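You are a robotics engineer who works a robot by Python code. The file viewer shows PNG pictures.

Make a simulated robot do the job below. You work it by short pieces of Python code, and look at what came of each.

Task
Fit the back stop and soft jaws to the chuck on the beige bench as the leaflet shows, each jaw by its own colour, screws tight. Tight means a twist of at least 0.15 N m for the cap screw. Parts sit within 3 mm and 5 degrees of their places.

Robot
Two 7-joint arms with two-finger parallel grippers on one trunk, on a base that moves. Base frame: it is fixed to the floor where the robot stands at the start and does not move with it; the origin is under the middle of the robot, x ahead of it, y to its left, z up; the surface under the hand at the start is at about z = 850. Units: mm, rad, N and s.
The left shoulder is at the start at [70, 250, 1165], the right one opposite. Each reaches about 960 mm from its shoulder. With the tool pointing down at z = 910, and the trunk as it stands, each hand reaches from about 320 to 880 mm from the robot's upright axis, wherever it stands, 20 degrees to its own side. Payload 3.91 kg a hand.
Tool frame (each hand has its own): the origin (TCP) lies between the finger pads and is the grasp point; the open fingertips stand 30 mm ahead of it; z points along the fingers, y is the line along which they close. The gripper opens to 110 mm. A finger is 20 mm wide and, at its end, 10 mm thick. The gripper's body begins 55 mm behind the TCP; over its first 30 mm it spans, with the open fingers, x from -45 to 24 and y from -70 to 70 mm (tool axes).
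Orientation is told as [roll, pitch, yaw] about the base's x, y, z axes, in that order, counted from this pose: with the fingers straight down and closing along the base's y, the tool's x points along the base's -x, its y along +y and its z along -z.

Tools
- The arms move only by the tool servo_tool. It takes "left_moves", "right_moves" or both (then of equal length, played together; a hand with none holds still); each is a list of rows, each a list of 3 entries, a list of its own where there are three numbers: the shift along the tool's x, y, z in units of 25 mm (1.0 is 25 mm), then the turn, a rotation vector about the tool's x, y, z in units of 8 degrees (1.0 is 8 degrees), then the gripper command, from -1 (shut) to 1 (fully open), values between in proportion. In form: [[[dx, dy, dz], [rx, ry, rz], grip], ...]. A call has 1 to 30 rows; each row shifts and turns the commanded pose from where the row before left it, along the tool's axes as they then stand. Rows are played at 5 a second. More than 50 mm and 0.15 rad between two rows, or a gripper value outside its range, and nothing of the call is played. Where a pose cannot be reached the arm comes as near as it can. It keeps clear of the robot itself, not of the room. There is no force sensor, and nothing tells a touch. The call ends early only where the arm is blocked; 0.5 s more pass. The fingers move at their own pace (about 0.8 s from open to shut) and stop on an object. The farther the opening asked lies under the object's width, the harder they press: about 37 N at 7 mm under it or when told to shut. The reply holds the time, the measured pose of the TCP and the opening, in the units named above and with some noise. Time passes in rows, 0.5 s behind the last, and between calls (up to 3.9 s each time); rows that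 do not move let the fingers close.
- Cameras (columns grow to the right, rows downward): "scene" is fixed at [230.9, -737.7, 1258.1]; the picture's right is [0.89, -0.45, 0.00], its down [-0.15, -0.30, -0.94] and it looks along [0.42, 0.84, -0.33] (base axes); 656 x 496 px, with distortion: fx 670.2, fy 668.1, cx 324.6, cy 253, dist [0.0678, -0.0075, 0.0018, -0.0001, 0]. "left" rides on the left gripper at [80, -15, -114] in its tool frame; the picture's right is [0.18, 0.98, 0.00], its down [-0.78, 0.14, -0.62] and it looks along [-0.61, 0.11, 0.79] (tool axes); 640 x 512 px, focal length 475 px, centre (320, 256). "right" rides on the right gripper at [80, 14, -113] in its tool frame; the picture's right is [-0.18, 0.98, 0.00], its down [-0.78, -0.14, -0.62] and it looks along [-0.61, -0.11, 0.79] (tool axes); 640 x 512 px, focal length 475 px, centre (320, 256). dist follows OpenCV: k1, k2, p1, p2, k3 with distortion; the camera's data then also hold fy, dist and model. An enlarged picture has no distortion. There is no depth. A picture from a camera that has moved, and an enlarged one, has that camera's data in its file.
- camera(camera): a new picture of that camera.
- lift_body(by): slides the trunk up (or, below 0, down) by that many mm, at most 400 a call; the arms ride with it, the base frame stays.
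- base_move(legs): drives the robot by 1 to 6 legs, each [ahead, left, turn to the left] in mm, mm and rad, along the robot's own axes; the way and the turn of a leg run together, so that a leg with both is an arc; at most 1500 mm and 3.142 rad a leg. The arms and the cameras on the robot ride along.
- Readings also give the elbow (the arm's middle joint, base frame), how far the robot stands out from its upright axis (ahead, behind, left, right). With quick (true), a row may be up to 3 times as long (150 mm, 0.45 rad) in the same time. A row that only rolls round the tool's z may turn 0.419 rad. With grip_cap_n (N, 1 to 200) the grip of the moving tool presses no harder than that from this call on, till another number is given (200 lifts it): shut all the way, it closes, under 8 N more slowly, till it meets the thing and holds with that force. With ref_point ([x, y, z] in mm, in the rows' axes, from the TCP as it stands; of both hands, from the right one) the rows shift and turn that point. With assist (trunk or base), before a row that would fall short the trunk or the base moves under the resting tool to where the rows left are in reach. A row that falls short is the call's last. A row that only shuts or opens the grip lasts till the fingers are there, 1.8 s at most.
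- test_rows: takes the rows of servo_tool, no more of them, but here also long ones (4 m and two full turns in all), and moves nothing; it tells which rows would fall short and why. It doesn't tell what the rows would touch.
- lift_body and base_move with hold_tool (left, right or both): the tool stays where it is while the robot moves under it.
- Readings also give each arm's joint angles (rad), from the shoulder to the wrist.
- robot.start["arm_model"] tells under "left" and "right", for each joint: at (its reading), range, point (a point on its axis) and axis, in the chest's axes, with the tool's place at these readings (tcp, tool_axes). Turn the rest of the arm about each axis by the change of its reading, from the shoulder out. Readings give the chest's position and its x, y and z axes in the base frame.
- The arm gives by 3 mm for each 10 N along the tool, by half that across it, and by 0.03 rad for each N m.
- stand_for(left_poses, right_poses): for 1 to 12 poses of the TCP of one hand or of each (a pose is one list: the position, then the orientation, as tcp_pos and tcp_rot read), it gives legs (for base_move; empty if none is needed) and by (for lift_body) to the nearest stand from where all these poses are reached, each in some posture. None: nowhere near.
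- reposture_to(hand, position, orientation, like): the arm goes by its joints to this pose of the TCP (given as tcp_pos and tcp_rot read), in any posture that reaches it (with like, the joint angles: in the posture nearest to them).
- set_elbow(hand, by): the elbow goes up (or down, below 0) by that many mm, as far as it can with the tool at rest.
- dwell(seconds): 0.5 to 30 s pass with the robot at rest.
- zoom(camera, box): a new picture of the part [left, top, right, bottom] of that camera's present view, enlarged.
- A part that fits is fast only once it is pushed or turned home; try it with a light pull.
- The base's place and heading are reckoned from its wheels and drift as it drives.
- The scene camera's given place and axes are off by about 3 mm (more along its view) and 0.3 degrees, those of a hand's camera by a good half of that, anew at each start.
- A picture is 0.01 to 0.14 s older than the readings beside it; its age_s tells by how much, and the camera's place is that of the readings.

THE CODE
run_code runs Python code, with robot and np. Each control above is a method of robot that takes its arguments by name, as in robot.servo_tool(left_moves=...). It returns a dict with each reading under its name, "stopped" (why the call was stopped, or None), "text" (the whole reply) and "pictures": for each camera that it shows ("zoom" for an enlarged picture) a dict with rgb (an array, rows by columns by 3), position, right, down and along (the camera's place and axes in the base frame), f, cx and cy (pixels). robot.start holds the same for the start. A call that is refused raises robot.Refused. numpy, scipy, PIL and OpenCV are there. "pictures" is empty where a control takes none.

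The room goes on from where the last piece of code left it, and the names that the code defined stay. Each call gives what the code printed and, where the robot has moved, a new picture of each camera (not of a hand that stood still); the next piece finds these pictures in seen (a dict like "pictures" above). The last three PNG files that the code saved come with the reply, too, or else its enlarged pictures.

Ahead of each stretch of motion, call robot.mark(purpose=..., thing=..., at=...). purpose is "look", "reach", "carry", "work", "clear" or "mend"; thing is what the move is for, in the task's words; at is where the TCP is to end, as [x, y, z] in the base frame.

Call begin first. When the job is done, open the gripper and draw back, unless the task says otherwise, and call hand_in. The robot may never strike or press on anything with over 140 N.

Request:
begin()

```text
The code runs in /workdir/runs/start0.
time: 0.0
left_tcp_pos: [511.7, 338.4, 1132.8]
left_tcp_rot: [-0.001, 0.003, 0.0]
left_finger_gap: 110.1
left_joint angles: [1.524, 1.045, -1.066, 1.925, 1.716, -2.011, 0.906]
left_elbow: [286.9, 583.4, 1164.4]
right_tcp_pos: [498.9, -35.7, 1184.5]
right_tcp_rot: [-0.002, 0.002, -0.001]
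right_finger_gap: 109.9
right_joint angles: [1.918, 0.412, -1.433, 1.77, -1.199, 1.77, -1.724]
right_elbow: [420.3, -390.1, 1296.0]
trunk travel left (down, up): [-600.0, 340.0]
robot x, y, heading: [0.4, -2.7, -0.001]
stands out: [569.0, 290.0, 672.0, 458.0]
chest position: [5.1, 1.7, 1163.8]
chest axes: [[1.0, 0.0, -0.0038], [0.0, 1.0, -0.0011], [0.0038, 0.0011, 1.0]]
at 0 s; pictures: scene, right, left
```

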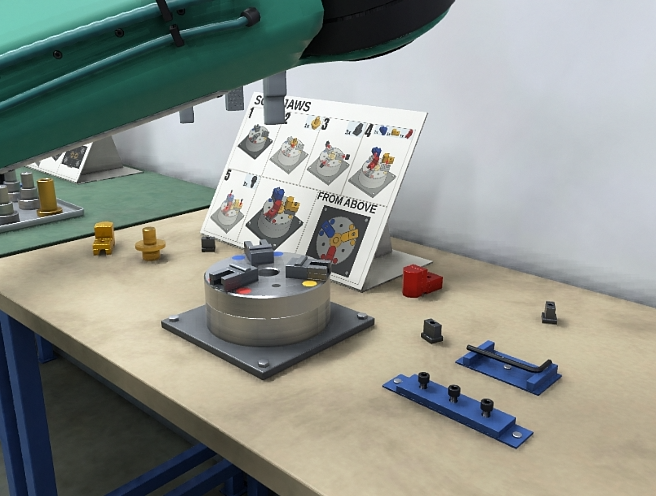

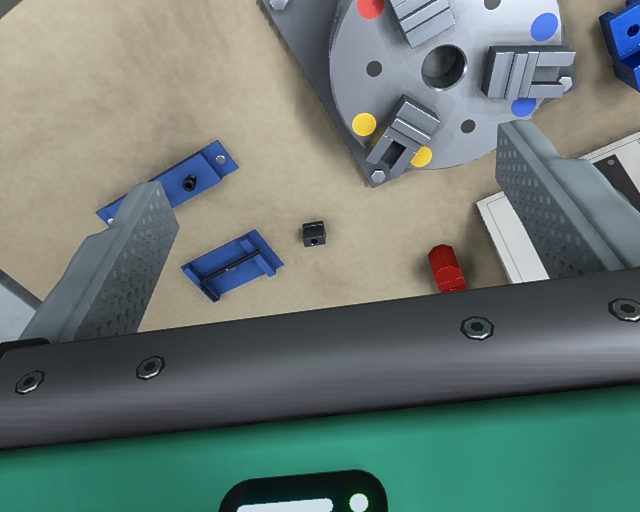

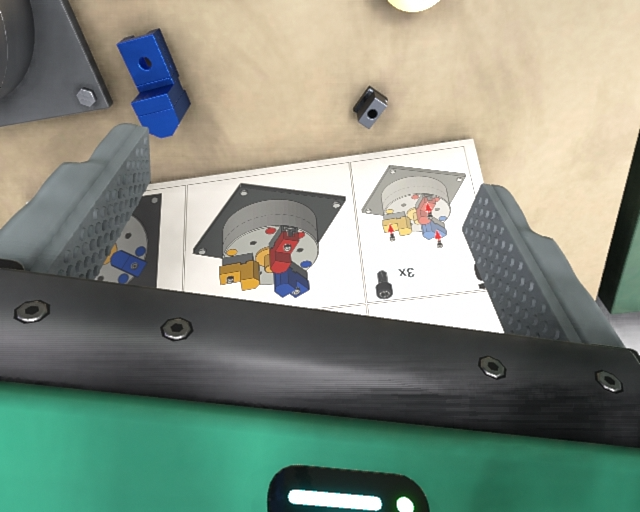

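```python
import cv2, json
from PIL import Image
print(robot.start.keys())
print(robot.start['text'])
print(json.dumps(robot.start['arm_model'],default=str))
for k,v in robot.start['pictures'].items():
    print(k,{a:b for a,b in v.items() if a!='rgb'})
z1=robot.zoom(camera='scene',box=[200,85,430,295])
z2=robot.zoom(camera='scene',box=[225,95,330,180])
z3=robot.zoom(camera='scene',box=[305,110,415,200])
```

```text
dict_keys(['stopped', 'text', 'time', 'left_tcp_pos', 'left_tcp_rot', 'left_finger_gap', 'left_joint angles', 'left_elbow', 'right_tcp_pos', 'right_tcp_rot', 'right_finger_gap', 'right_joint angles', 'right_elbow', 'trunk travel left (down, up)', 'robot x, y, heading', 'stands out', 'chest position', 'chest axes', 'pictures', 'arm_model'])
time: 0.0
left_tcp_pos: [511.7, 338.4, 1132.8]
left_tcp_rot: [-0.001, 0.003, 0.0]
left_finger_gap: 110.1
left_joint angles: [1.524, 1.045, -1.066, 1.925, 1.716, -2.011, 0.906]
left_elbow: [286.9, 583.4, 1164.4]
right_tcp_pos: [498.9, -35.7, 1184.5]
right_tcp_rot: [-0.002, 0.002, -0.001]
right_finger_gap: 109.9
right_joint angles: [1.918, 0.412, -1.433, 1.77, -1.199, 1.77, -1.724]
right_elbow: [420.3, -390.1, 1296.0]
trunk travel left (down, up): [-600.0, 340.0]
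robot x, y, heading: [0.4, -2.7, -0.001]
stands out: [569.0, 290.0, 672.0, 458.0]
chest position: [5.1, 1.7, 1163.8]
chest axes: [[1.0, 0.0, -0.0038], [0.0, 1.0, -0.0011], [0.0038, 0.0011, 1.0]]
{"left": {"at": [1.52332, 1.04632, -1.06605, 1.92527, 1.71618, -2.01079, 0.90548], "range": [[-1.15192, 2.96706], [-0.40143, 2.56563], [-2.56563, 2.56563], [0.03491, 2.51327], [-2.86234, 2.86234], [-2.00713, 2.00713], [-3.00197, 3.00197]], "point": [[65.6, 173.1, 0.8], [65.6, 248.7, 0.9], [125.6, 352.6, -1.7], [281.2, 586.2, 1.5], [361.9, 515.1, 55.0], [501.7, 335.9, 162.8], [502.1, 336.0, 107.8]], "axis": [[0.0, -1.0, -0.0011], [0.0437, -0.0011, 0.999], [-0.5003, -0.8656, 0.021], [0.3799, -0.2412, -0.893], [-0.556, 0.712, -0.4288], [-0.7865, -0.6175, -0.0056], [-0.0064, -0.001, 1.0]], "slides": [false, false, false, false, false, false, false], "tcp": [503.0, 336.1, -27.2], "tool_axes": [[-1.0, -0.0004, -0.0064], [-0.0004, 1.0, 0.001], [0.0064, 0.001, -1.0]]}, "right": {"at": [1.91899, 0.4112, -1.43309, 1.76889, -1.19922, 1.76907, -1.72404], "range": [[-1.15192, 2.96706], [-0.40143, 2.56563], [-2.56563, 2.56563], [0.03491, 2.51327], [-2.86234, 2.86234], [-2.00713, 2.00713], [-3.00197, 3.00197]], "point": [[65.6, -175.7, 0.4], [65.6, -251.3, 0.3], [168.8, -299.3, 38.2], [416.2, -393.1, 131.9], [452.0, -282.7, 162.7], [489.4, -39.0, 212.7], [489.7, -38.9, 157.7]], "axis": [[0.0, -1.0, -0.0011], [0.3448, 0.001, -0.9387], [0.8605, -0.4, 0.3156], [-0.393, -0.1268, 0.9108], [0.1486, 0.9687, 0.199], [-0.9882, 0.1529, -0.0064], [0.0066, 0.001, -1.0]], "slides": [false, false, false, false, false, false, false], "tcp": [490.6, -38.8, 22.7], "tool_axes": [[-1.0, 0.0003, -0.0066], [0.0002, 1.0, 0.001], [0.0066, 0.001, -1.0]]}}
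scene {'position': array([ 230.9, -737.7, 1258.1]), 'right': array([ 0.8934, -0.4493,  0.    ]), 'down': array([-0.1499, -0.2981, -0.9427]), 'along': array([ 0.4235,  0.8422, -0.3337]), 'f': 670.2, 'cx': 324.6, 'cy': 253.0, 'fy': 668.1, 'dist': array([ 0.0678, -0.0075,  0.0018, -0.0001,  0.    ]), 'model': 'radial', 'age_s': 0.107}
right {'position': array([ 420.1,  -21.4, 1294.9]), 'right': array([ 0.1786,  0.9839, -0.0018]), 'down': array([ 0.7759, -0.1398,  0.6152]), 'along': array([ 0.6051, -0.1112, -0.7884]), 'f': 475.2, 'cx': 320.0, 'cy': 256.0, 'age_s': 0.137}
left {'position': array([ 432.6,  325.1, 1246.5]), 'right': array([-0.1778,  0.984 , -0.0013]), 'down': array([0.7766, 0.1411, 0.614 ]), 'along': array([ 0.6043,  0.1081, -0.7893]), 'f': 475.2, 'cx': 320.0, 'cy': 256.0, 'age_s': 0.11}
at 0 s; pictures: 002_zoom.png, 003_zoom.png, 004_zoom.png
```

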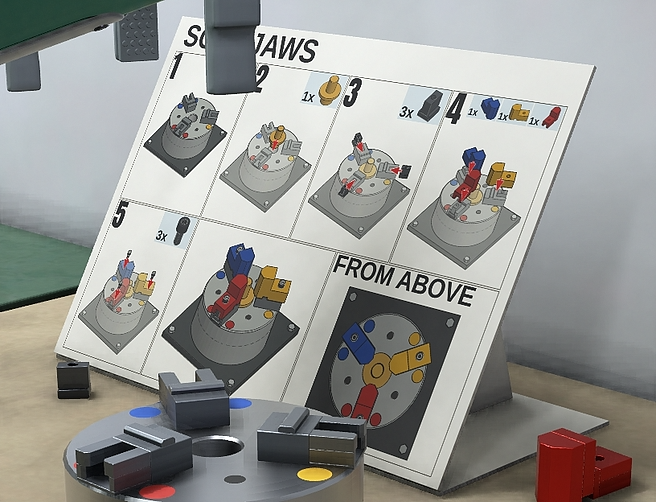

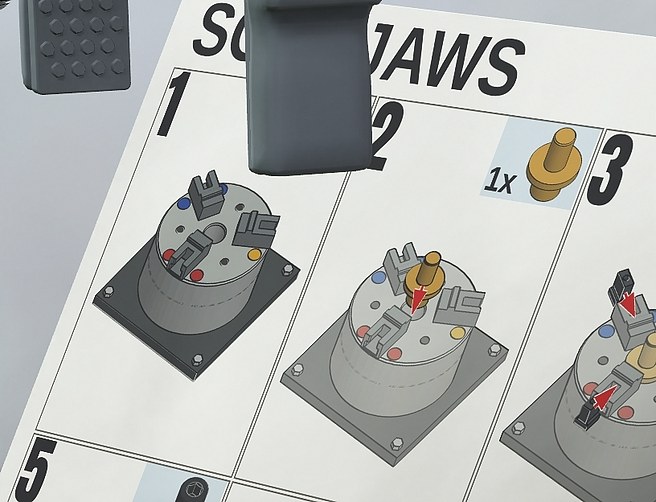

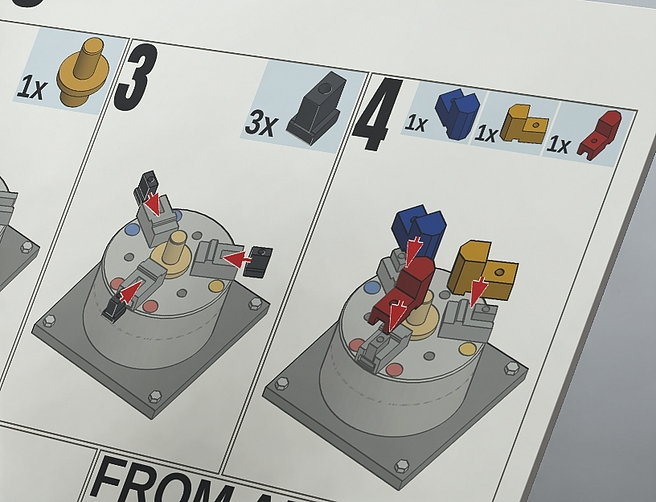

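```python
z4=robot.zoom(camera='scene',box=[205,165,315,260])
z5=robot.zoom(camera='scene',box=[300,185,395,280])
z6=robot.zoom(camera='scene',box=[200,228,335,325])
```

```text
at 0 s; pictures: 005_zoom.png, 006_zoom.png, 007_zoom.png
```

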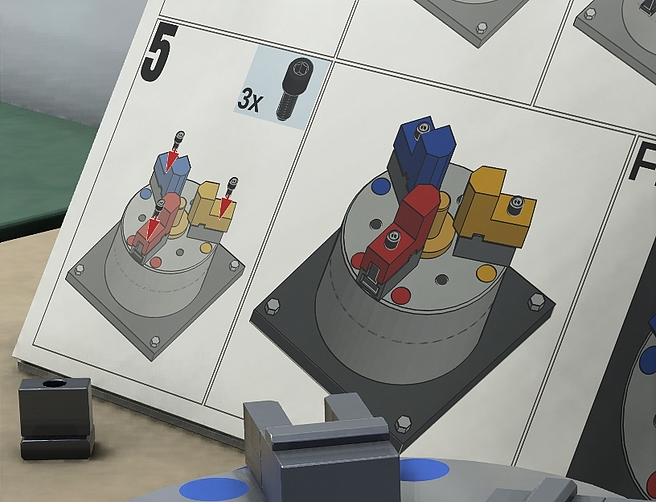

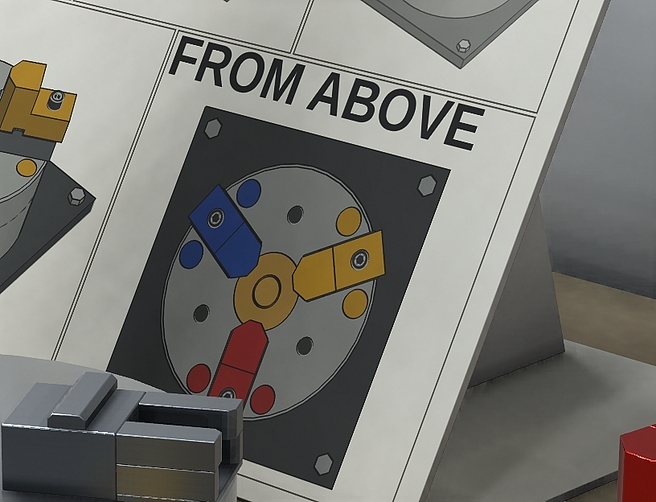

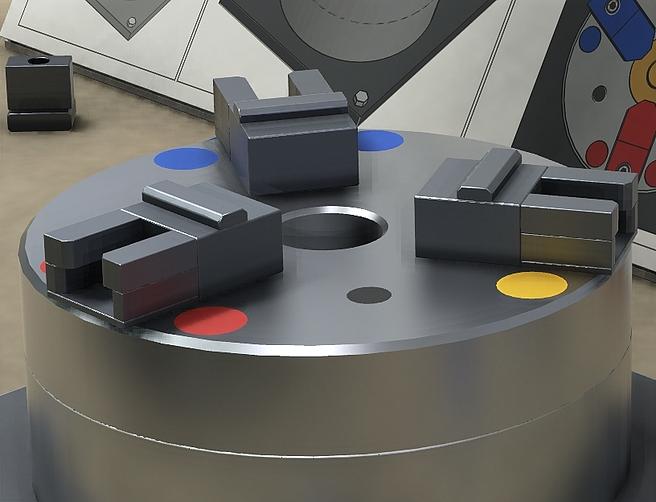

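```python
z7=robot.zoom(camera='scene',box=[75,200,230,280])
z8=robot.zoom(camera='scene',box=[390,250,570,360])
z9=robot.zoom(camera='scene',box=[375,325,570,455])
```

```text
at 0 s; pictures: 008_zoom.png, 009_zoom.png, 010_zoom.png
```

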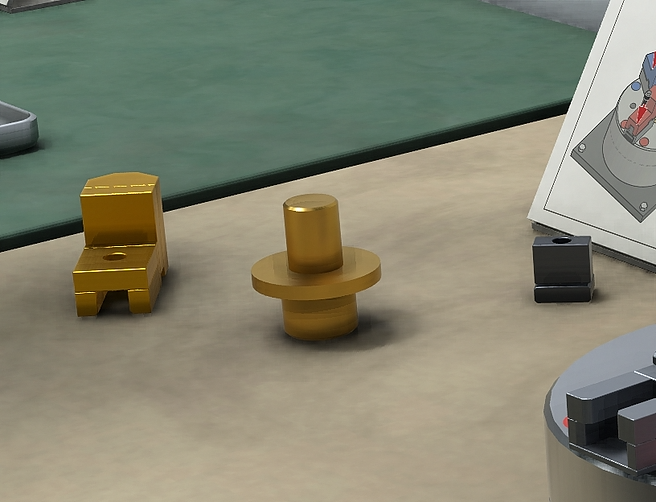

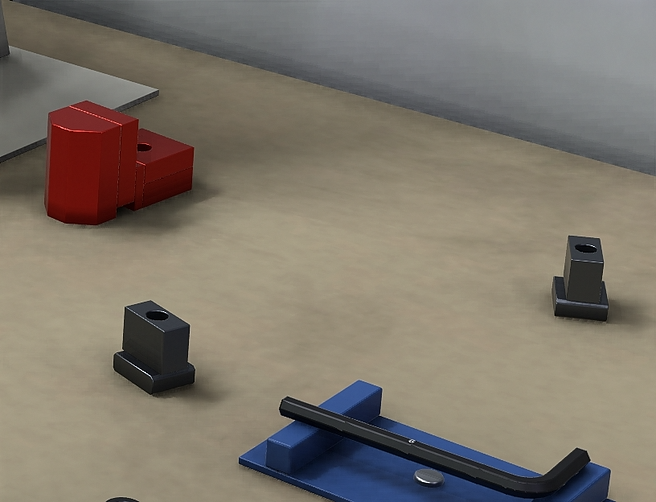

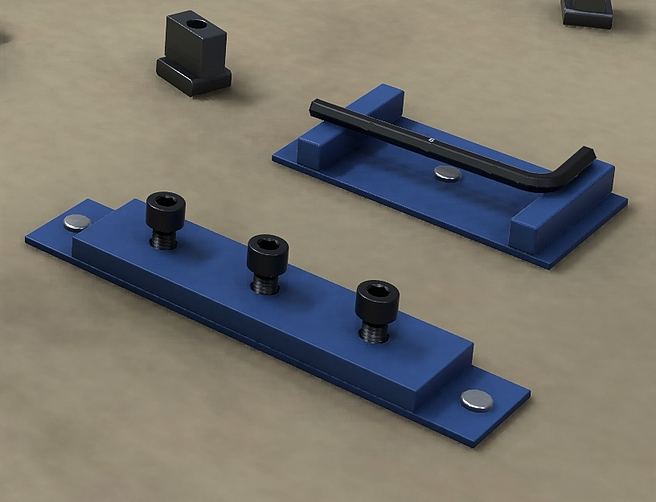

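```python
r1=robot.zoom(camera='right',box=[330,0,590,200])
r2=robot.zoom(camera='right',box=[90,130,340,320])
r3=robot.zoom(camera='right',box=[340,80,460,180])
```

```text
at 0 s; pictures: 011_zoom.png, 012_zoom.png, 013_zoom.png
```

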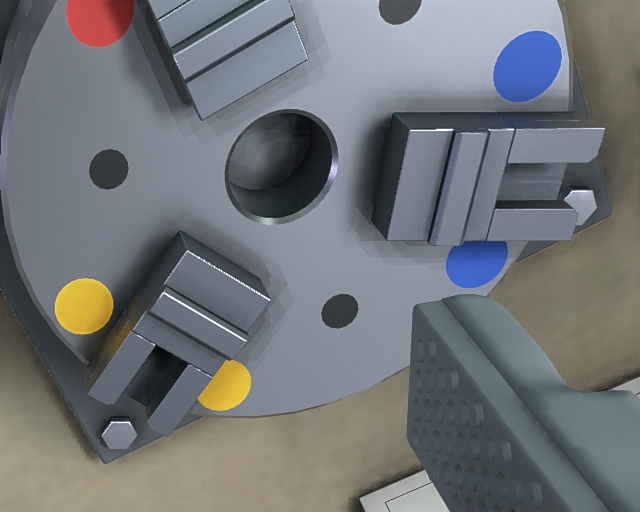

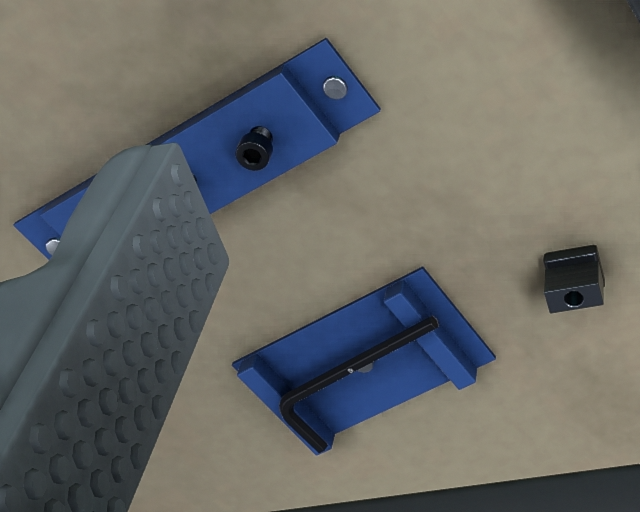

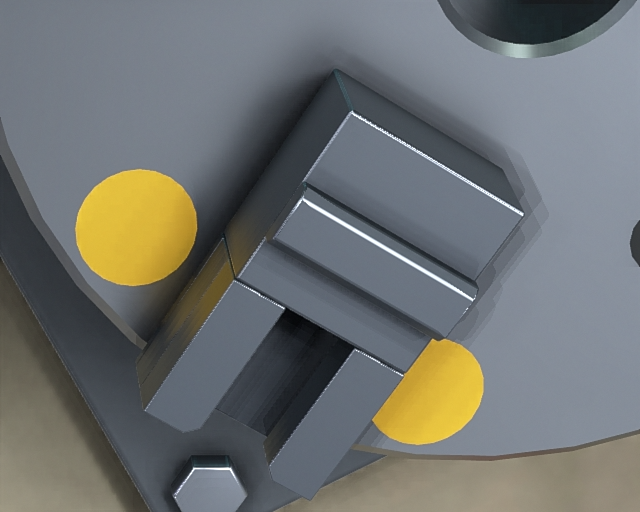

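```python
l1=robot.zoom(camera='left',box=[90,20,230,140])
l2=robot.zoom(camera='left',box=[325,65,415,140])
l3=robot.zoom(camera='left',box=[180,160,480,310])
```

```text
at 0 s; pictures: 014_zoom.png, 015_zoom.png, 016_zoom.png
```

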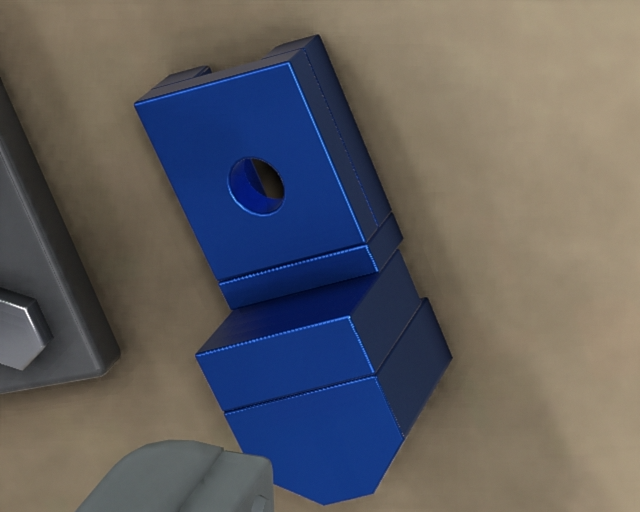

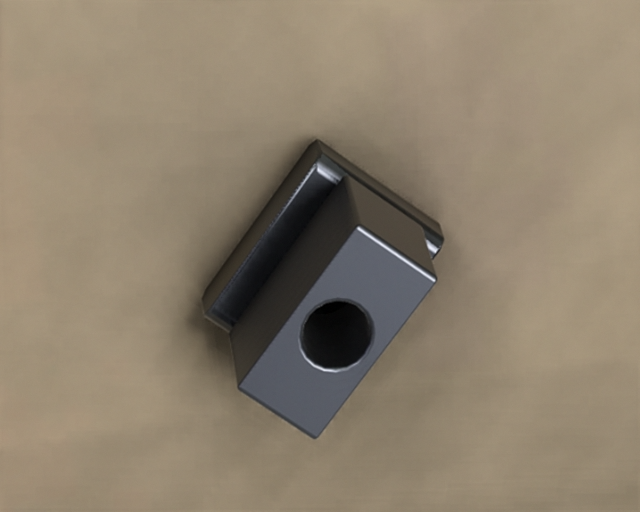

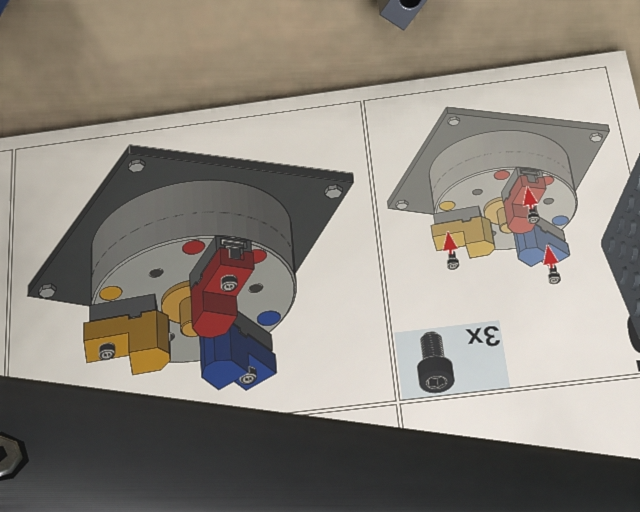

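```python
from scipy.spatial.transform import Rotation as Rot
from scipy.optimize import least_squares
np.set_printoptions(precision=2,suppress=True,linewidth=160)
def P(r):
    if 'rgb' in r: return r
    ps=r['pictures']
    return ps['zoom'] if 'zoom' in ps else list(ps.values())[0]
def ray(c,u,v):
    c=P(c)
    fy=c.get('fy',c['f'])
    x=(u-c['cx'])/c['f']; y=(v-c['cy'])/fy
    if c.get('dist') is not None and np.any(np.array(c['dist'])!=0):
        K=np.array([[c['f'],0,c['cx']],[0,fy,c['cy']],[0,0,1]],float)
        x,y=cv2.undistortPoints(np.array([[[u,v]]],float),K,np.array(c['dist'],float))[0,0]
    d=np.array(c['right'])*x+np.array(c['down'])*y+np.array(c['along'])
    return np.array(c['position'],float),d/np.linalg.norm(d)
def onz(c,u,v,z):
    o,d=ray(c,u,v); return o+d*(z-o[2])/d[2]
def proj(c,p):
    c=P(c); p=np.atleast_2d(np.array(p,float))-np.array(c['position'])
    X=p@np.array(c['right']);Y=p@np.array(c['down']);Z=p@np.array(c['along'])
    x=X/Z;y=Y/Z
    if c.get('dist') is not None:
        k1,k2,p1,p2,k3=c['dist']; r2=x*x+y*y; k=1+k1*r2+k2*r2*r2+k3*r2**3
        x,y=x*k+2*p1*x*y+p2*(r2+2*x*x), y*k+p1*(r2+2*y*y)+2*p2*x*y
    return np.squeeze(np.stack([x*c['f']+c['cx'],y*c.get('fy',c['f'])+c['cy']],1))
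def tri(*obs):
    A=np.zeros((3,3));b=np.zeros(3);rs=[]
    for c,u,v in obs:
        o,d=ray(c,u,v);M=np.eye(3)-np.outer(d,d);A+=M;b+=M@o;rs.append((o,M))
    p=np.linalg.solve(A,b)
    return p,[round(float(np.linalg.norm(M@(p-o))),2) for o,M in rs]
for n in ['z6','r1','r3']:
    print(n,{a:b for a,b in P(globals()[n]).items() if a!='rgb'})
print('bore',tri((z6,331,227),(r1,281,166)))
print('ydot',tri((z6,532,285),(r1,83,306)))
print('reddot',tri((z6,211,321),(r1,100,11)))
print('bluedot',tri((z6,185,158),(r1,527,66)))
print('darkdot',tri((z6,369,295),(r1,108,169)))
print('bolt holder',tri((z9,75,221),(r2,335,88)))
print('screw1',tri((z9,165,201),(r2,253,155)))
print('holder corner',tri((z9,24,238),(r2,326,39)))
print('key end',tri((z9,314,107),(r2,436,322)))
print('key short end',tri((z9,590,153),(r2,325,448)))
print('tnut1',tri((z9,196,23),(r2,574,298)))
print('tnut left',tri((z7,562,240),(l2,337,335)))
```

```text
z6 {'position': array([ 230.9, -737.7, 1258.1]), 'right': array([ 0.89, -0.45,  0.  ]), 'down': array([-0.15, -0.3 , -0.94]), 'along': array([ 0.42,  0.84, -0.33]), 'f': 3263.1, 'cx': 605.3, 'cy': 136.1, 'age_s': 0.107}
r1 {'position': array([ 420.1,  -21.4, 1294.9]), 'right': array([ 0.18,  0.98, -0.  ]), 'down': array([ 0.78, -0.14,  0.62]), 'along': array([ 0.61, -0.11, -0.79]), 'f': 1169.7, 'cx': -24.6, 'cy': 630.2, 'age_s': 0.137}
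r3 {'position': array([ 420.1,  -21.4, 1294.9]), 'right': array([ 0.18,  0.98, -0.  ]), 'down': array([ 0.78, -0.14,  0.62]), 'along': array([ 0.61, -0.11, -0.79]), 'f': 2433.0, 'cx': -89.6, 'cy': 901.1, 'age_s': 0.137}
bore (array([541.04,  49.  , 933.15]), [0.52, 0.52])
ydot (array([573.1 , -14.54, 933.33]), [0.23, 0.23])
reddot (array([489.02,   0.64, 933.17]), [0.36, 0.36])
bluedot (array([524.37, 118.32, 934.03]), [0.43, 0.43])
darkdot (array([531.82,  -1.9 , 933.44]), [0.25, 0.25])
bolt holder (array([ 616.58, -159.61,  856.05]), [0.56, 0.56])
screw1 (array([ 629.08, -193.17,  877.6 ]), [0.21, 0.21])
holder corner (array([ 597.32, -157.6 ,  853.37]), [0.46, 0.46])
key end (array([ 728.05, -146.54,  867.76]), [0.45, 0.45])
key short end (array([ 792.9 , -218.57,  867.68]), [0.11, 0.11])
tnut1 (array([719.81, -82.9 , 876.51]), [0.34, 0.34])
tnut left (array([563.94, 391.32, 878.82]), [1.87, 1.87])
at 0 s; pictures: none, as the robot has not moved
```

```python
sy=robot.zoom(camera='scene',box=[278,248,338,293])
sr=robot.zoom(camera='scene',box=[203,252,268,301])
sb=robot.zoom(camera='scene',box=[230,232,290,277])
```

```text
at 0 s; pictures: 017_zoom.png, 018_zoom.png, 019_zoom.png
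```

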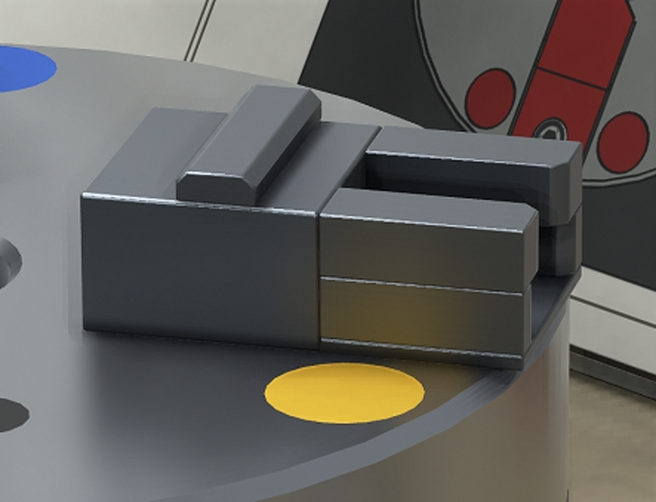

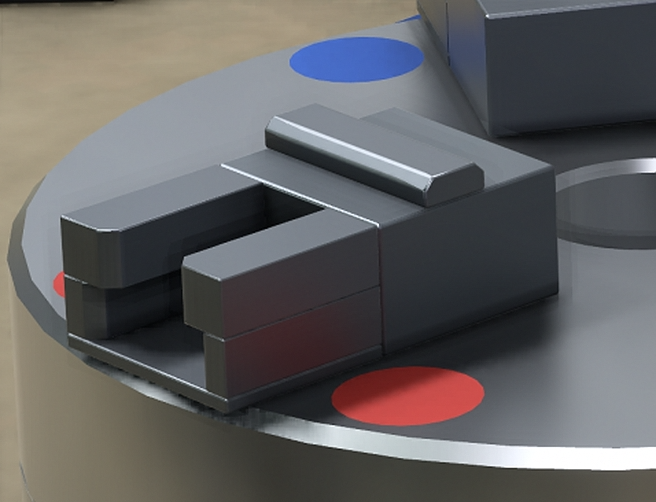

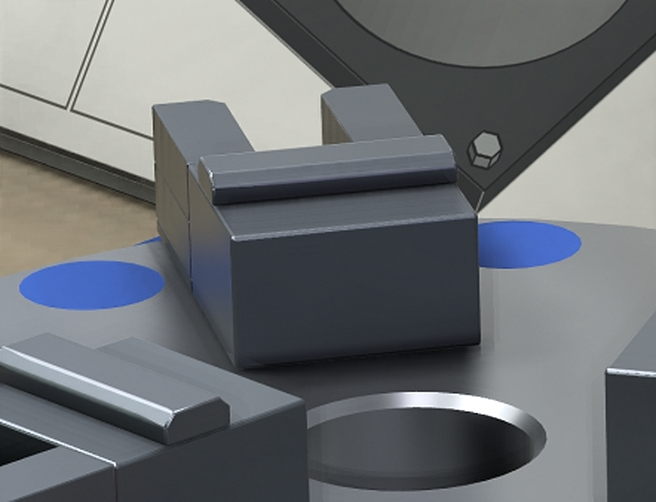

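```python
rb=robot.zoom(camera='right',box=[470,25,590,121])
st1=robot.zoom(camera='scene',box=[408,312,458,350])
st2=robot.zoom(camera='scene',box=[525,293,575,331])
```

```text
at 0 s; pictures: 020_zoom.png, 021_zoom.png, 022_zoom.png
```

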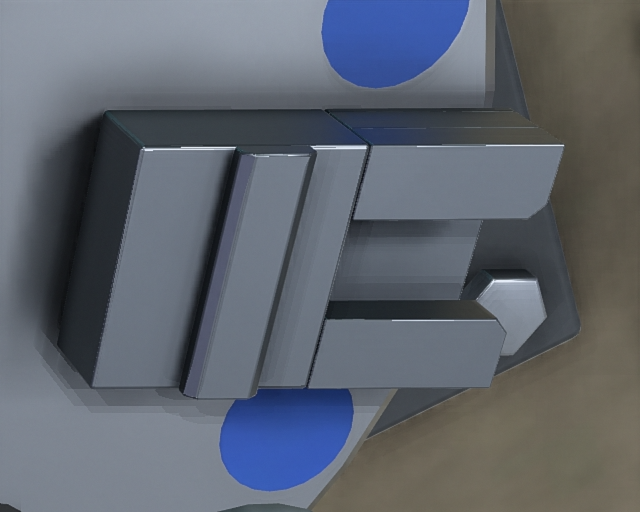

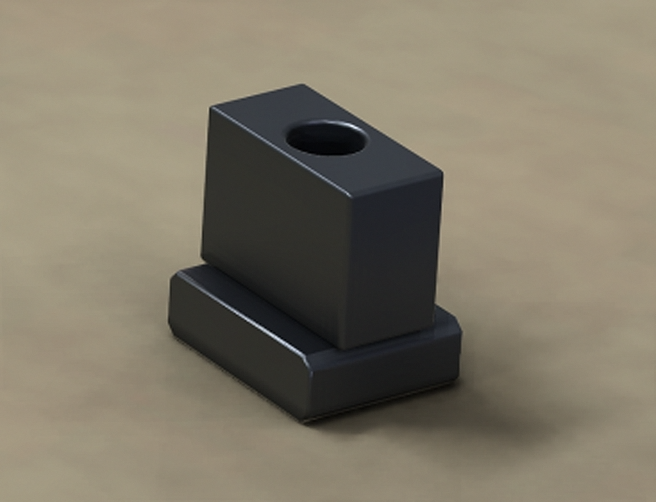

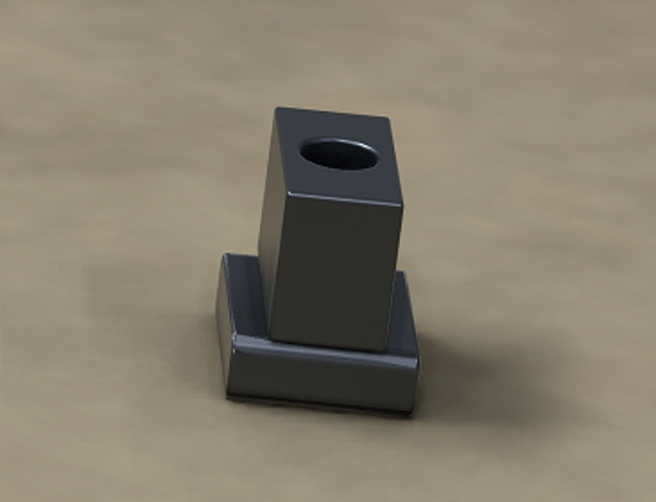

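```python
pairs={'tin_near':((81,195),(352,112)),'tin_far':((155,108),(523,213)),'bin_near':((84,330),(335,69)),'mid_near':((319,214),(236,278)),'mid_far':((381,127),(404,374)),
'out_near':((525,232),(145,409)),'out_far':((582,143),(311,499)),'slot_near':((341,188),(286,308)),'slot_far':((365,151),(356,349))}
Y={}
for k,(a,b) in pairs.items():
    Y[k],e=tri((sy,*a),(r3,*b)); print(k,Y[k],e)
zt=np.mean([Y[k][2] for k in Y if k!='bin_near']);print(zt)
Yr={k:onz(r3,*b,zt) for k,(a,b) in pairs.items() if k!='bin_near'}
Br={k:onz(rb,*b,zt) for k,b in {'tin_a':(142,148),'tin_b':(92,386),'mid_a':(368,146),'mid_b':(308,387),'out_a':(563,145),'out_b':(491,386),'slot_a':(353,219),'slot_b':(326,320),'so_a':(529,218),'so_b':(498,320)}.items()}
for D in (Yr,Br):
    for k in D: print(k,D[k])
def ang(v): return np.degrees(np.arctan2(v[1],v[0]))
print('Y dir',ang(Yr['out_near']-Yr['tin_near']),ang(Yr['out_far']-Yr['tin_far']),np.linalg.norm(Yr['out_near']-Yr['tin_near']),np.linalg.norm(Yr['tin_far']-Yr['tin_near']),np.linalg.norm(Yr['slot_far']-Yr['slot_near']),np.linalg.norm(Yr['mid_near']-Yr['tin_near']))
print('B dir',ang(Br['out_a']-Br['tin_a']),ang(Br['out_b']-Br['tin_b']),np.linalg.norm(Br['out_a']-Br['tin_a']),np.linalg.norm(Br['tin_b']-Br['tin_a']),np.linalg.norm(Br['slot_a']-Br['slot_b']))
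# T nut
rt1=robot.zoom(camera='right',box=[290,213,340,253])
sk=robot.zoom(camera='scene',box=[455,325,565,408])
ss=robot.zoom(camera='scene',box=[405,360,505,436])
```

```text
tin_near [554.04  17.96 950.68] [0.45, 0.45]
tin_far [573.91  41.55 950.76] [0.1, 0.1]
bin_near [553.95  17.88 933.34] [0.36, 0.36]
mid_near [576.36  -0.88 950.75] [0.23, 0.23]
mid_far [596.23  22.98 950.82] [0.43, 0.43]
out_near [595.52 -16.87 950.57] [0.08, 0.08]
out_far [615.62   7.22 950.61] [0.22, 0.22]
slot_near [582.53   6.06 950.68] [0.2, 0.2]
slot_far [590.73  16.02 950.89] [0.44, 0.44]
950.7215918239585
tin_near [554.49  17.86 950.72]
tin_far [574.03  41.54 950.72]
mid_near [576.62  -0.93 950.72]
mid_far [596.75  22.91 950.72]
out_near [595.54 -16.9  950.72]
out_far [615.8    7.17 950.72]
slot_near [582.73   6.02 950.72]
slot_far [591.29  15.94 950.72]
tin_a [531.19  81.41 950.72]
tin_b [561.65  76.12 950.72]
mid_a [536.13 110.06 950.72]
mid_b [567.04 105.14 950.72]
out_a [540.48 134.77 950.72]
out_b [571.34 129.69 950.72]
slot_a [545.2  109.04 950.72]
slot_b [558.12 106.74 950.72]
so_a [549.17 131.72 950.72]
so_b [562.23 129.46 950.72]
Y dir -40.25000962037475 -39.448216390836606 53.78863625524668 30.70638154744476 13.107344158361894 29.031751018596076
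B dir 80.12797011198955 79.74809045470263 54.16548940340684 30.913171758093245 13.123288693902872
at 0 s; pictures: 023_zoom.png, 024_zoom.png, 025_zoom.png
```

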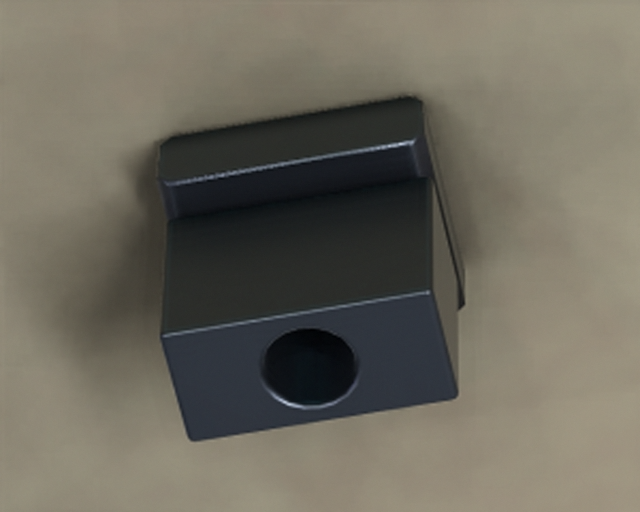

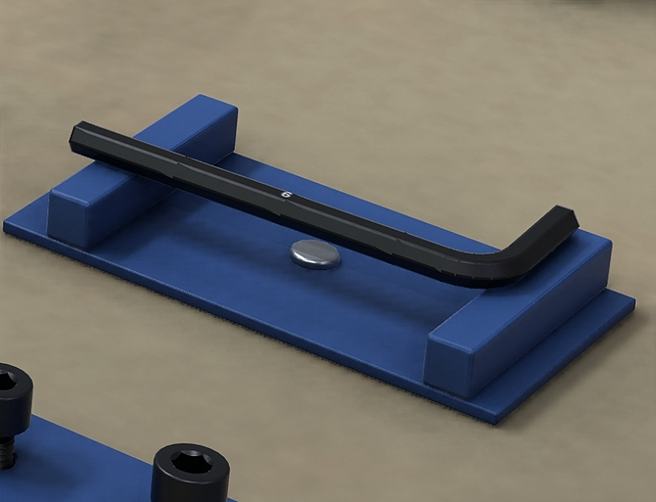

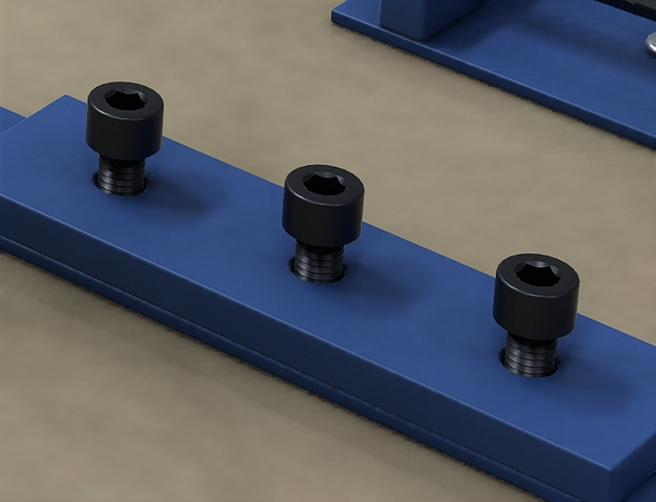

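```python
sjy=robot.zoom(camera='scene',box=[76,216,132,258])
sjr=robot.zoom(camera='scene',box=[394,259,452,303])
sbs=robot.zoom(camera='scene',box=[121,221,181,267])
```

```text
at 0 s; pictures: 026_zoom.png, 027_zoom.png, 028_zoom.png
```

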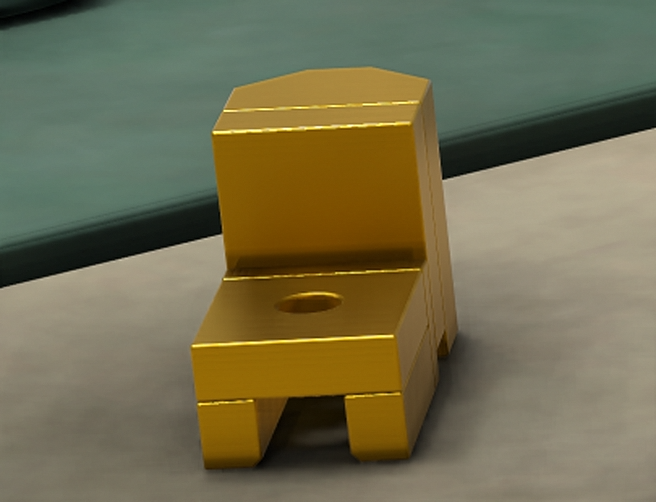

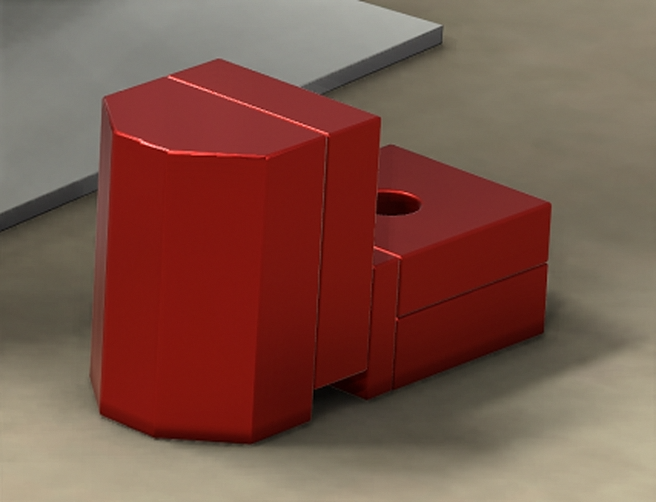

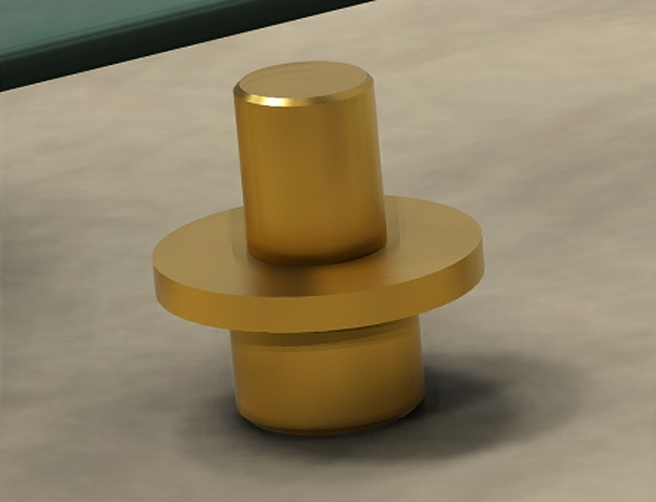

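```python
rjr=robot.zoom(camera='right',box=[410,235,490,299])
lf=robot.zoom(camera='left',box=[210,215,320,303])
lf2=robot.zoom(camera='scene',box=[250,180,310,226])
```

```text
at 0 s; pictures: 029_zoom.png, 030_zoom.png, 031_zoom.png
```

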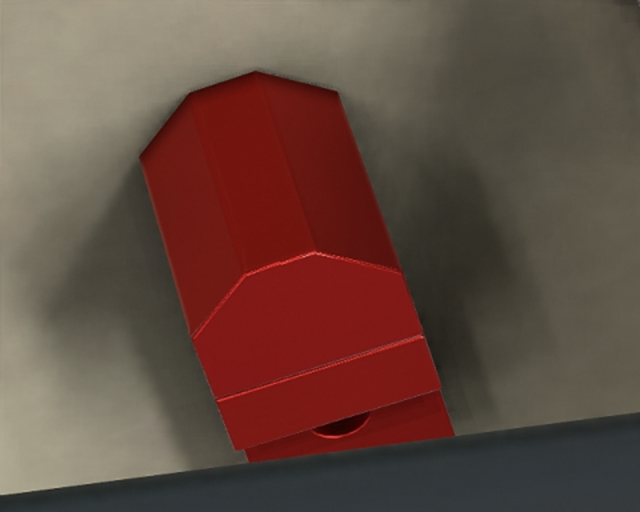

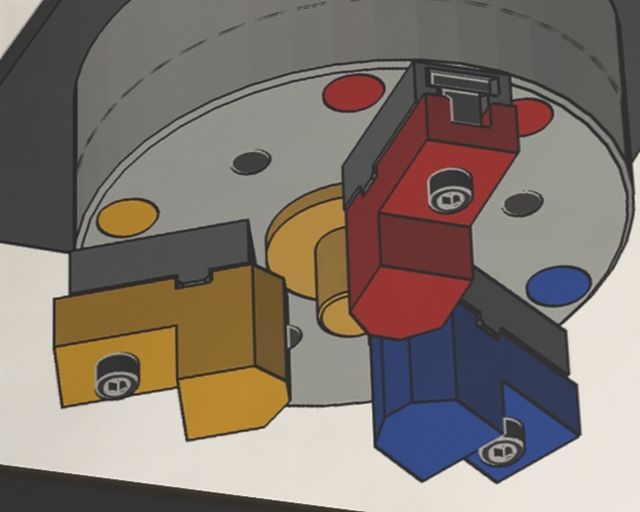

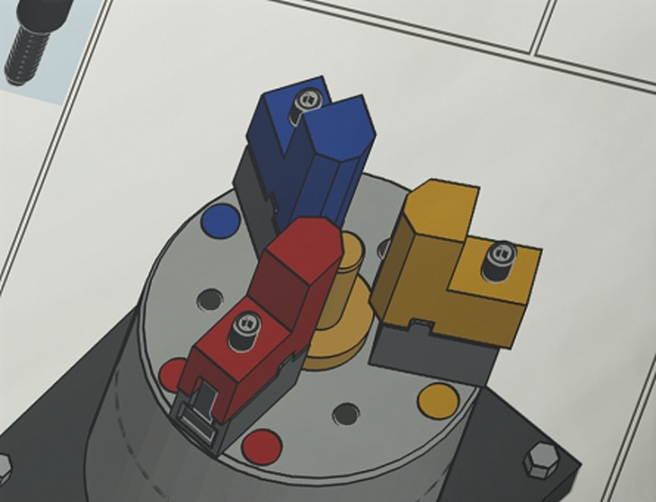

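```python
pairs={'sh_n':((268,157),(192,337)),'no_n':((168,153),(246,274)),'no_f':((115,133),(315,253)),'sh_f':((104,99),(403,274)),'seam_n':((328,136),(217,401)),'seam_f':((168,77),(423,336)),'rear_n':((381,118),(236,450)),'rear_f':((220,59),(441,390)),'bsh_n':((252,443),(140,158)),'bno_n':((159,438),(189,93)),'bno_f':((100,413),(256,71))}
RJ={}
for k,(a,b) in pairs.items():
    RJ[k],e=tri((sjr,*a),(rjr,*b)); print(k,RJ[k],e)
pairs={'a':((210,109),(430,292)),'b':((352,196),(163,336)),'c':((443,171),(191,441)),'d':((303,84),(458,397)),'bot':((305,424),(160,143)),'hole':((327,138),(310,368))}
T1={}
for k,(a,b) in pairs.items():
    T1[k],e=tri((st1,*a),(rt1,*b)); print(k,T1[k],e)
def onplane(c,u,v,p0,n):
    o,d=ray(c,u,v); return o+d*((p0-o)@n)/(d@n)
# red side face plane
dr=(RJ['rear_n']-RJ['sh_n']+RJ['rear_f']-RJ['sh_f']);dr[2]=0;dr/=np.linalg.norm(dr);print('red dir (to outer)',ang(dr))
w=RJ['rear_f']-RJ['rear_n'];print('w',np.linalg.norm(w),ang(w)-90)
w=RJ['seam_f']-RJ['seam_n'];print('w',np.linalg.norm(w),ang(w)-90)
dr=np.array([w[1],-w[0],0]);dr/=np.linalg.norm(dr)
n=np.array([-dr[1],dr[0],0])
p0=RJ['rear_n'].copy()
for nm,uv in {'sh':(268,157),'seam':(328,136),'rear':(381,118),'low_outer':(551,204),'low_outer_mid':(548,263),'bot_outer':(544,332),'low_seam':(401,259),'bot_seam':(394,388),'groove_outer_bot':(364,398),'groove_outer_top':(366,372),'groove_inner_top':(314,390),'groove_inner_bot':(312,418),'bsh':(252,443)}.items():
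    p=onplane(sjr,*uv,p0,n);print(nm,round((p-p0)@dr,2),round(p[2],2))
```

```text
sh_n [779.65  41.23 893.16] [0.37, 0.37]
no_n [769.21  48.93 893.08] [0.67, 0.67]
no_f [766.98  58.26 893.15] [0.73, 0.73]
sh_f [772.93  70.08 893.03] [0.76, 0.76]
seam_n [791.67  44.32 893.25] [0.72, 0.72]
seam_f [784.84  72.75 893.2 ] [0.57, 0.57]
rear_n [801.76  46.69 893.2 ] [0.57, 0.57]
rear_f [795.08  75.23 893.37] [0.69, 0.69]
bsh_n [779.74  41.31 852.04] [0.71, 0.71]
bno_n [769.57  48.84 851.66] [0.44, 0.44]
bno_f [766.49  58.42 852.37] [0.62, 0.62]
a [714.35 -71.53 875.88] [0.64, 0.64]
b [715.06 -94.71 875.9 ] [0.45, 0.45]
c [726.19 -94.52 876.17] [0.48, 0.48]
d [725.81 -71.13 875.97] [0.45, 0.45]
bot [711.12 -94.89 851.92] [0.73, 0.73]
hole [720.38 -83.   876.13] [0.49, 0.49]
red dir (to outer) 13.478479855113811
w 29.31106433701106 13.16986427674992
w 29.240719461601397 13.51009654472378
sh -23.03 892.93
seam -11.21 892.99
rear -0.63 892.96
low_outer 36.17 871.14
low_outer_mid 36.32 862.3
bot_outer 36.4 851.91
low_seam 5.1 871.02
bot_seam 5.15 851.98
groove_outer_bot -0.98 852.18
groove_outer_top -0.86 855.99
groove_inner_top -11.36 856.2
groove_inner_bot -11.47 852.11
bsh -23.39 851.75
at 0 s; pictures: none, as the robot has not moved
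```

```python
S0=robot.start['pictures']['scene'];R0=robot.start['pictures']['right'];L0=robot.start['pictures']['left']
ZB=851.8
# leaflet
print('leaf bl',onz(S0,201,234,ZB),'br',onz(S0,363,292,ZB),'R',onz(R0,476,202,ZB),'L',onz(L0,472,139,ZB))
bl=onz(S0,201,234,ZB);br=onz(S0,363,292,ZB)
e=(br-bl)/np.linalg.norm(br-bl)
print('top right',onplane(S0,427,112,br,e),'top left',onplane(S0,251,91,bl,e))
print('foot',onz(S0,433,260,ZB))
# T-nut 2, 3
zt2=876.0
c=[onz(st2,*p,zt2) for p in [(275,107),(389,118),(403,206),(288,193)]];print('T2',c,np.mean(c,0),ang(c[0]-c[3]+c[1]-c[2]))
c=[onz(l2,*p,zt2) for p in [(358,226),(436,279),(314,437),(238,388)]];print('T3',c,np.mean(c,0),ang(c[3]-c[0]+c[2]-c[1]),np.linalg.norm(c[3]-c[0]),np.linalg.norm(c[1]-c[0]))
print('T3 scene',onz(z7,562,240,zt2))
# back stop
b0=onz(sbs,330,400,ZB);print('stop base',b0)
nn=b0-S0['position'];nn[2]=0;nn/=np.linalg.norm(nn)
for nm,uv in {'top':(304,80),'topL':(233,92),'topR':(375,80),'pinbaseL':(247,247),'pinbaseR':(386,237),'flL':(152,258),'flR':(483,238),'flLb':(156,295),'flRb':(484,272),'botL':(237,405),'botR':(425,395)}.items():
    print(nm,onplane(sbs,*uv,b0,nn))
# yellow jaw
c=[onz(sjy,*p,871.0) for p in [(192,346),(395,336),(421,269),(223,279)]];print('Yj',c,ang(c[0]-c[3]+c[1]-c[2]),ang(c[1]-c[0])-90,onz(sjy,309,303,871))
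c=[onz(l1,*p,871.0) for p in [(136,103),(290,62),(367,246),(219,285)]];print('Bj',c,ang(c[0]-c[3]+c[1]-c[2]),ang(c[1]-c[0])-90,onz(l1,256,186,871))
c=[onz(l1,*p,893.0) for p in [(350,318),(196,355),(376,376),(224,412),(404,436),(375,492),(324,505)]];print(c)
for uv in [(125,99),(324,182),(537,273)]: print('screw',onz(ss,*uv,877.6))
fz=robot.zoom(camera='right',box=[470,100,640,290])
fz2=robot.zoom(camera='scene',box=[170,60,300,135])
fz3=robot.zoom(camera='left',box=[0,100,200,290])
```

```text
leaf bl [579.59 497.97 851.8 ] br [717.93  97.61 851.8 ] R [717.03  96.06 851.8 ] L [582.03 487.91 851.8 ]
top right [ 854.39  144.76 1115.29] top left [ 712.47  543.89 1117.25]
foot [900.57 168.96 851.8 ]
T2 [array([903.39, -95.29, 876.  ]), array([ 912.19, -103.02,  876.  ]), array([ 896.6 , -120.89,  876.  ]), array([ 888.24, -112.96,  876.  ])] [ 900.11 -108.04  876.  ] 49.13026695692856
T3 [array([553.98, 390.84, 876.  ]), array([558.38, 401.29, 876.  ]), array([579.63, 391.97, 876.  ]), array([575.31, 381.64, 876.  ])] [566.82 391.43 876.  ] -23.503314671605736 23.226749535982755 11.340066507754836
T3 scene [564.14 398.31 876.  ]
stop base [460.83 403.88 851.8 ]
top [461.32 403.78 906.45]
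topL [450.38 405.98 905.35]
topR [472.14 401.6  905.53]
pinbaseL [450.28 406.   879.12]
pinbaseR [471.71 401.69 878.88]
flL [435.69 408.94 878.58]
flR [486.68 398.67 877.35]
flLb [435.74 408.93 872.27]
flRb [486.39 398.73 871.52]
botL [446.45 406.77 852.34]
botR [475.61 400.9  851.23]
Yj [array([372.99, 463.51, 871.  ]), array([401.03, 454.64, 871.  ]), array([410.44, 485.93, 871.  ]), array([382.35, 494.56, 871.  ])] -106.7628407800978 -107.56365654755565 [392.16 476.62 871.  ]
Bj [array([550.67, 192.41, 871.  ]), array([539.09, 219.07, 871.  ]), array([568.38, 231.76, 871.  ]), array([580.4, 204.9, 871. ])] -156.89737029308083 23.4773918458543 [561.22 212.38 871.  ]
[array([573.53, 234.16, 893.  ]), array([585.06, 207.25, 893.  ]), array([583.24, 238.54, 893.  ]), array([594.85, 211.56, 893.  ]), array([593.63, 243.43, 893.  ]), array([605.5 , 238.16, 893.  ]), array([609.78, 228.83, 893.  ])]
screw [ 629.22 -193.06  877.6 ]
screw [ 642.96 -230.28  877.6 ]
screw [ 656.25 -267.92  877.6 ]
at 0 s; pictures: 032_zoom.png, 033_zoom.png, 034_zoom.png
```

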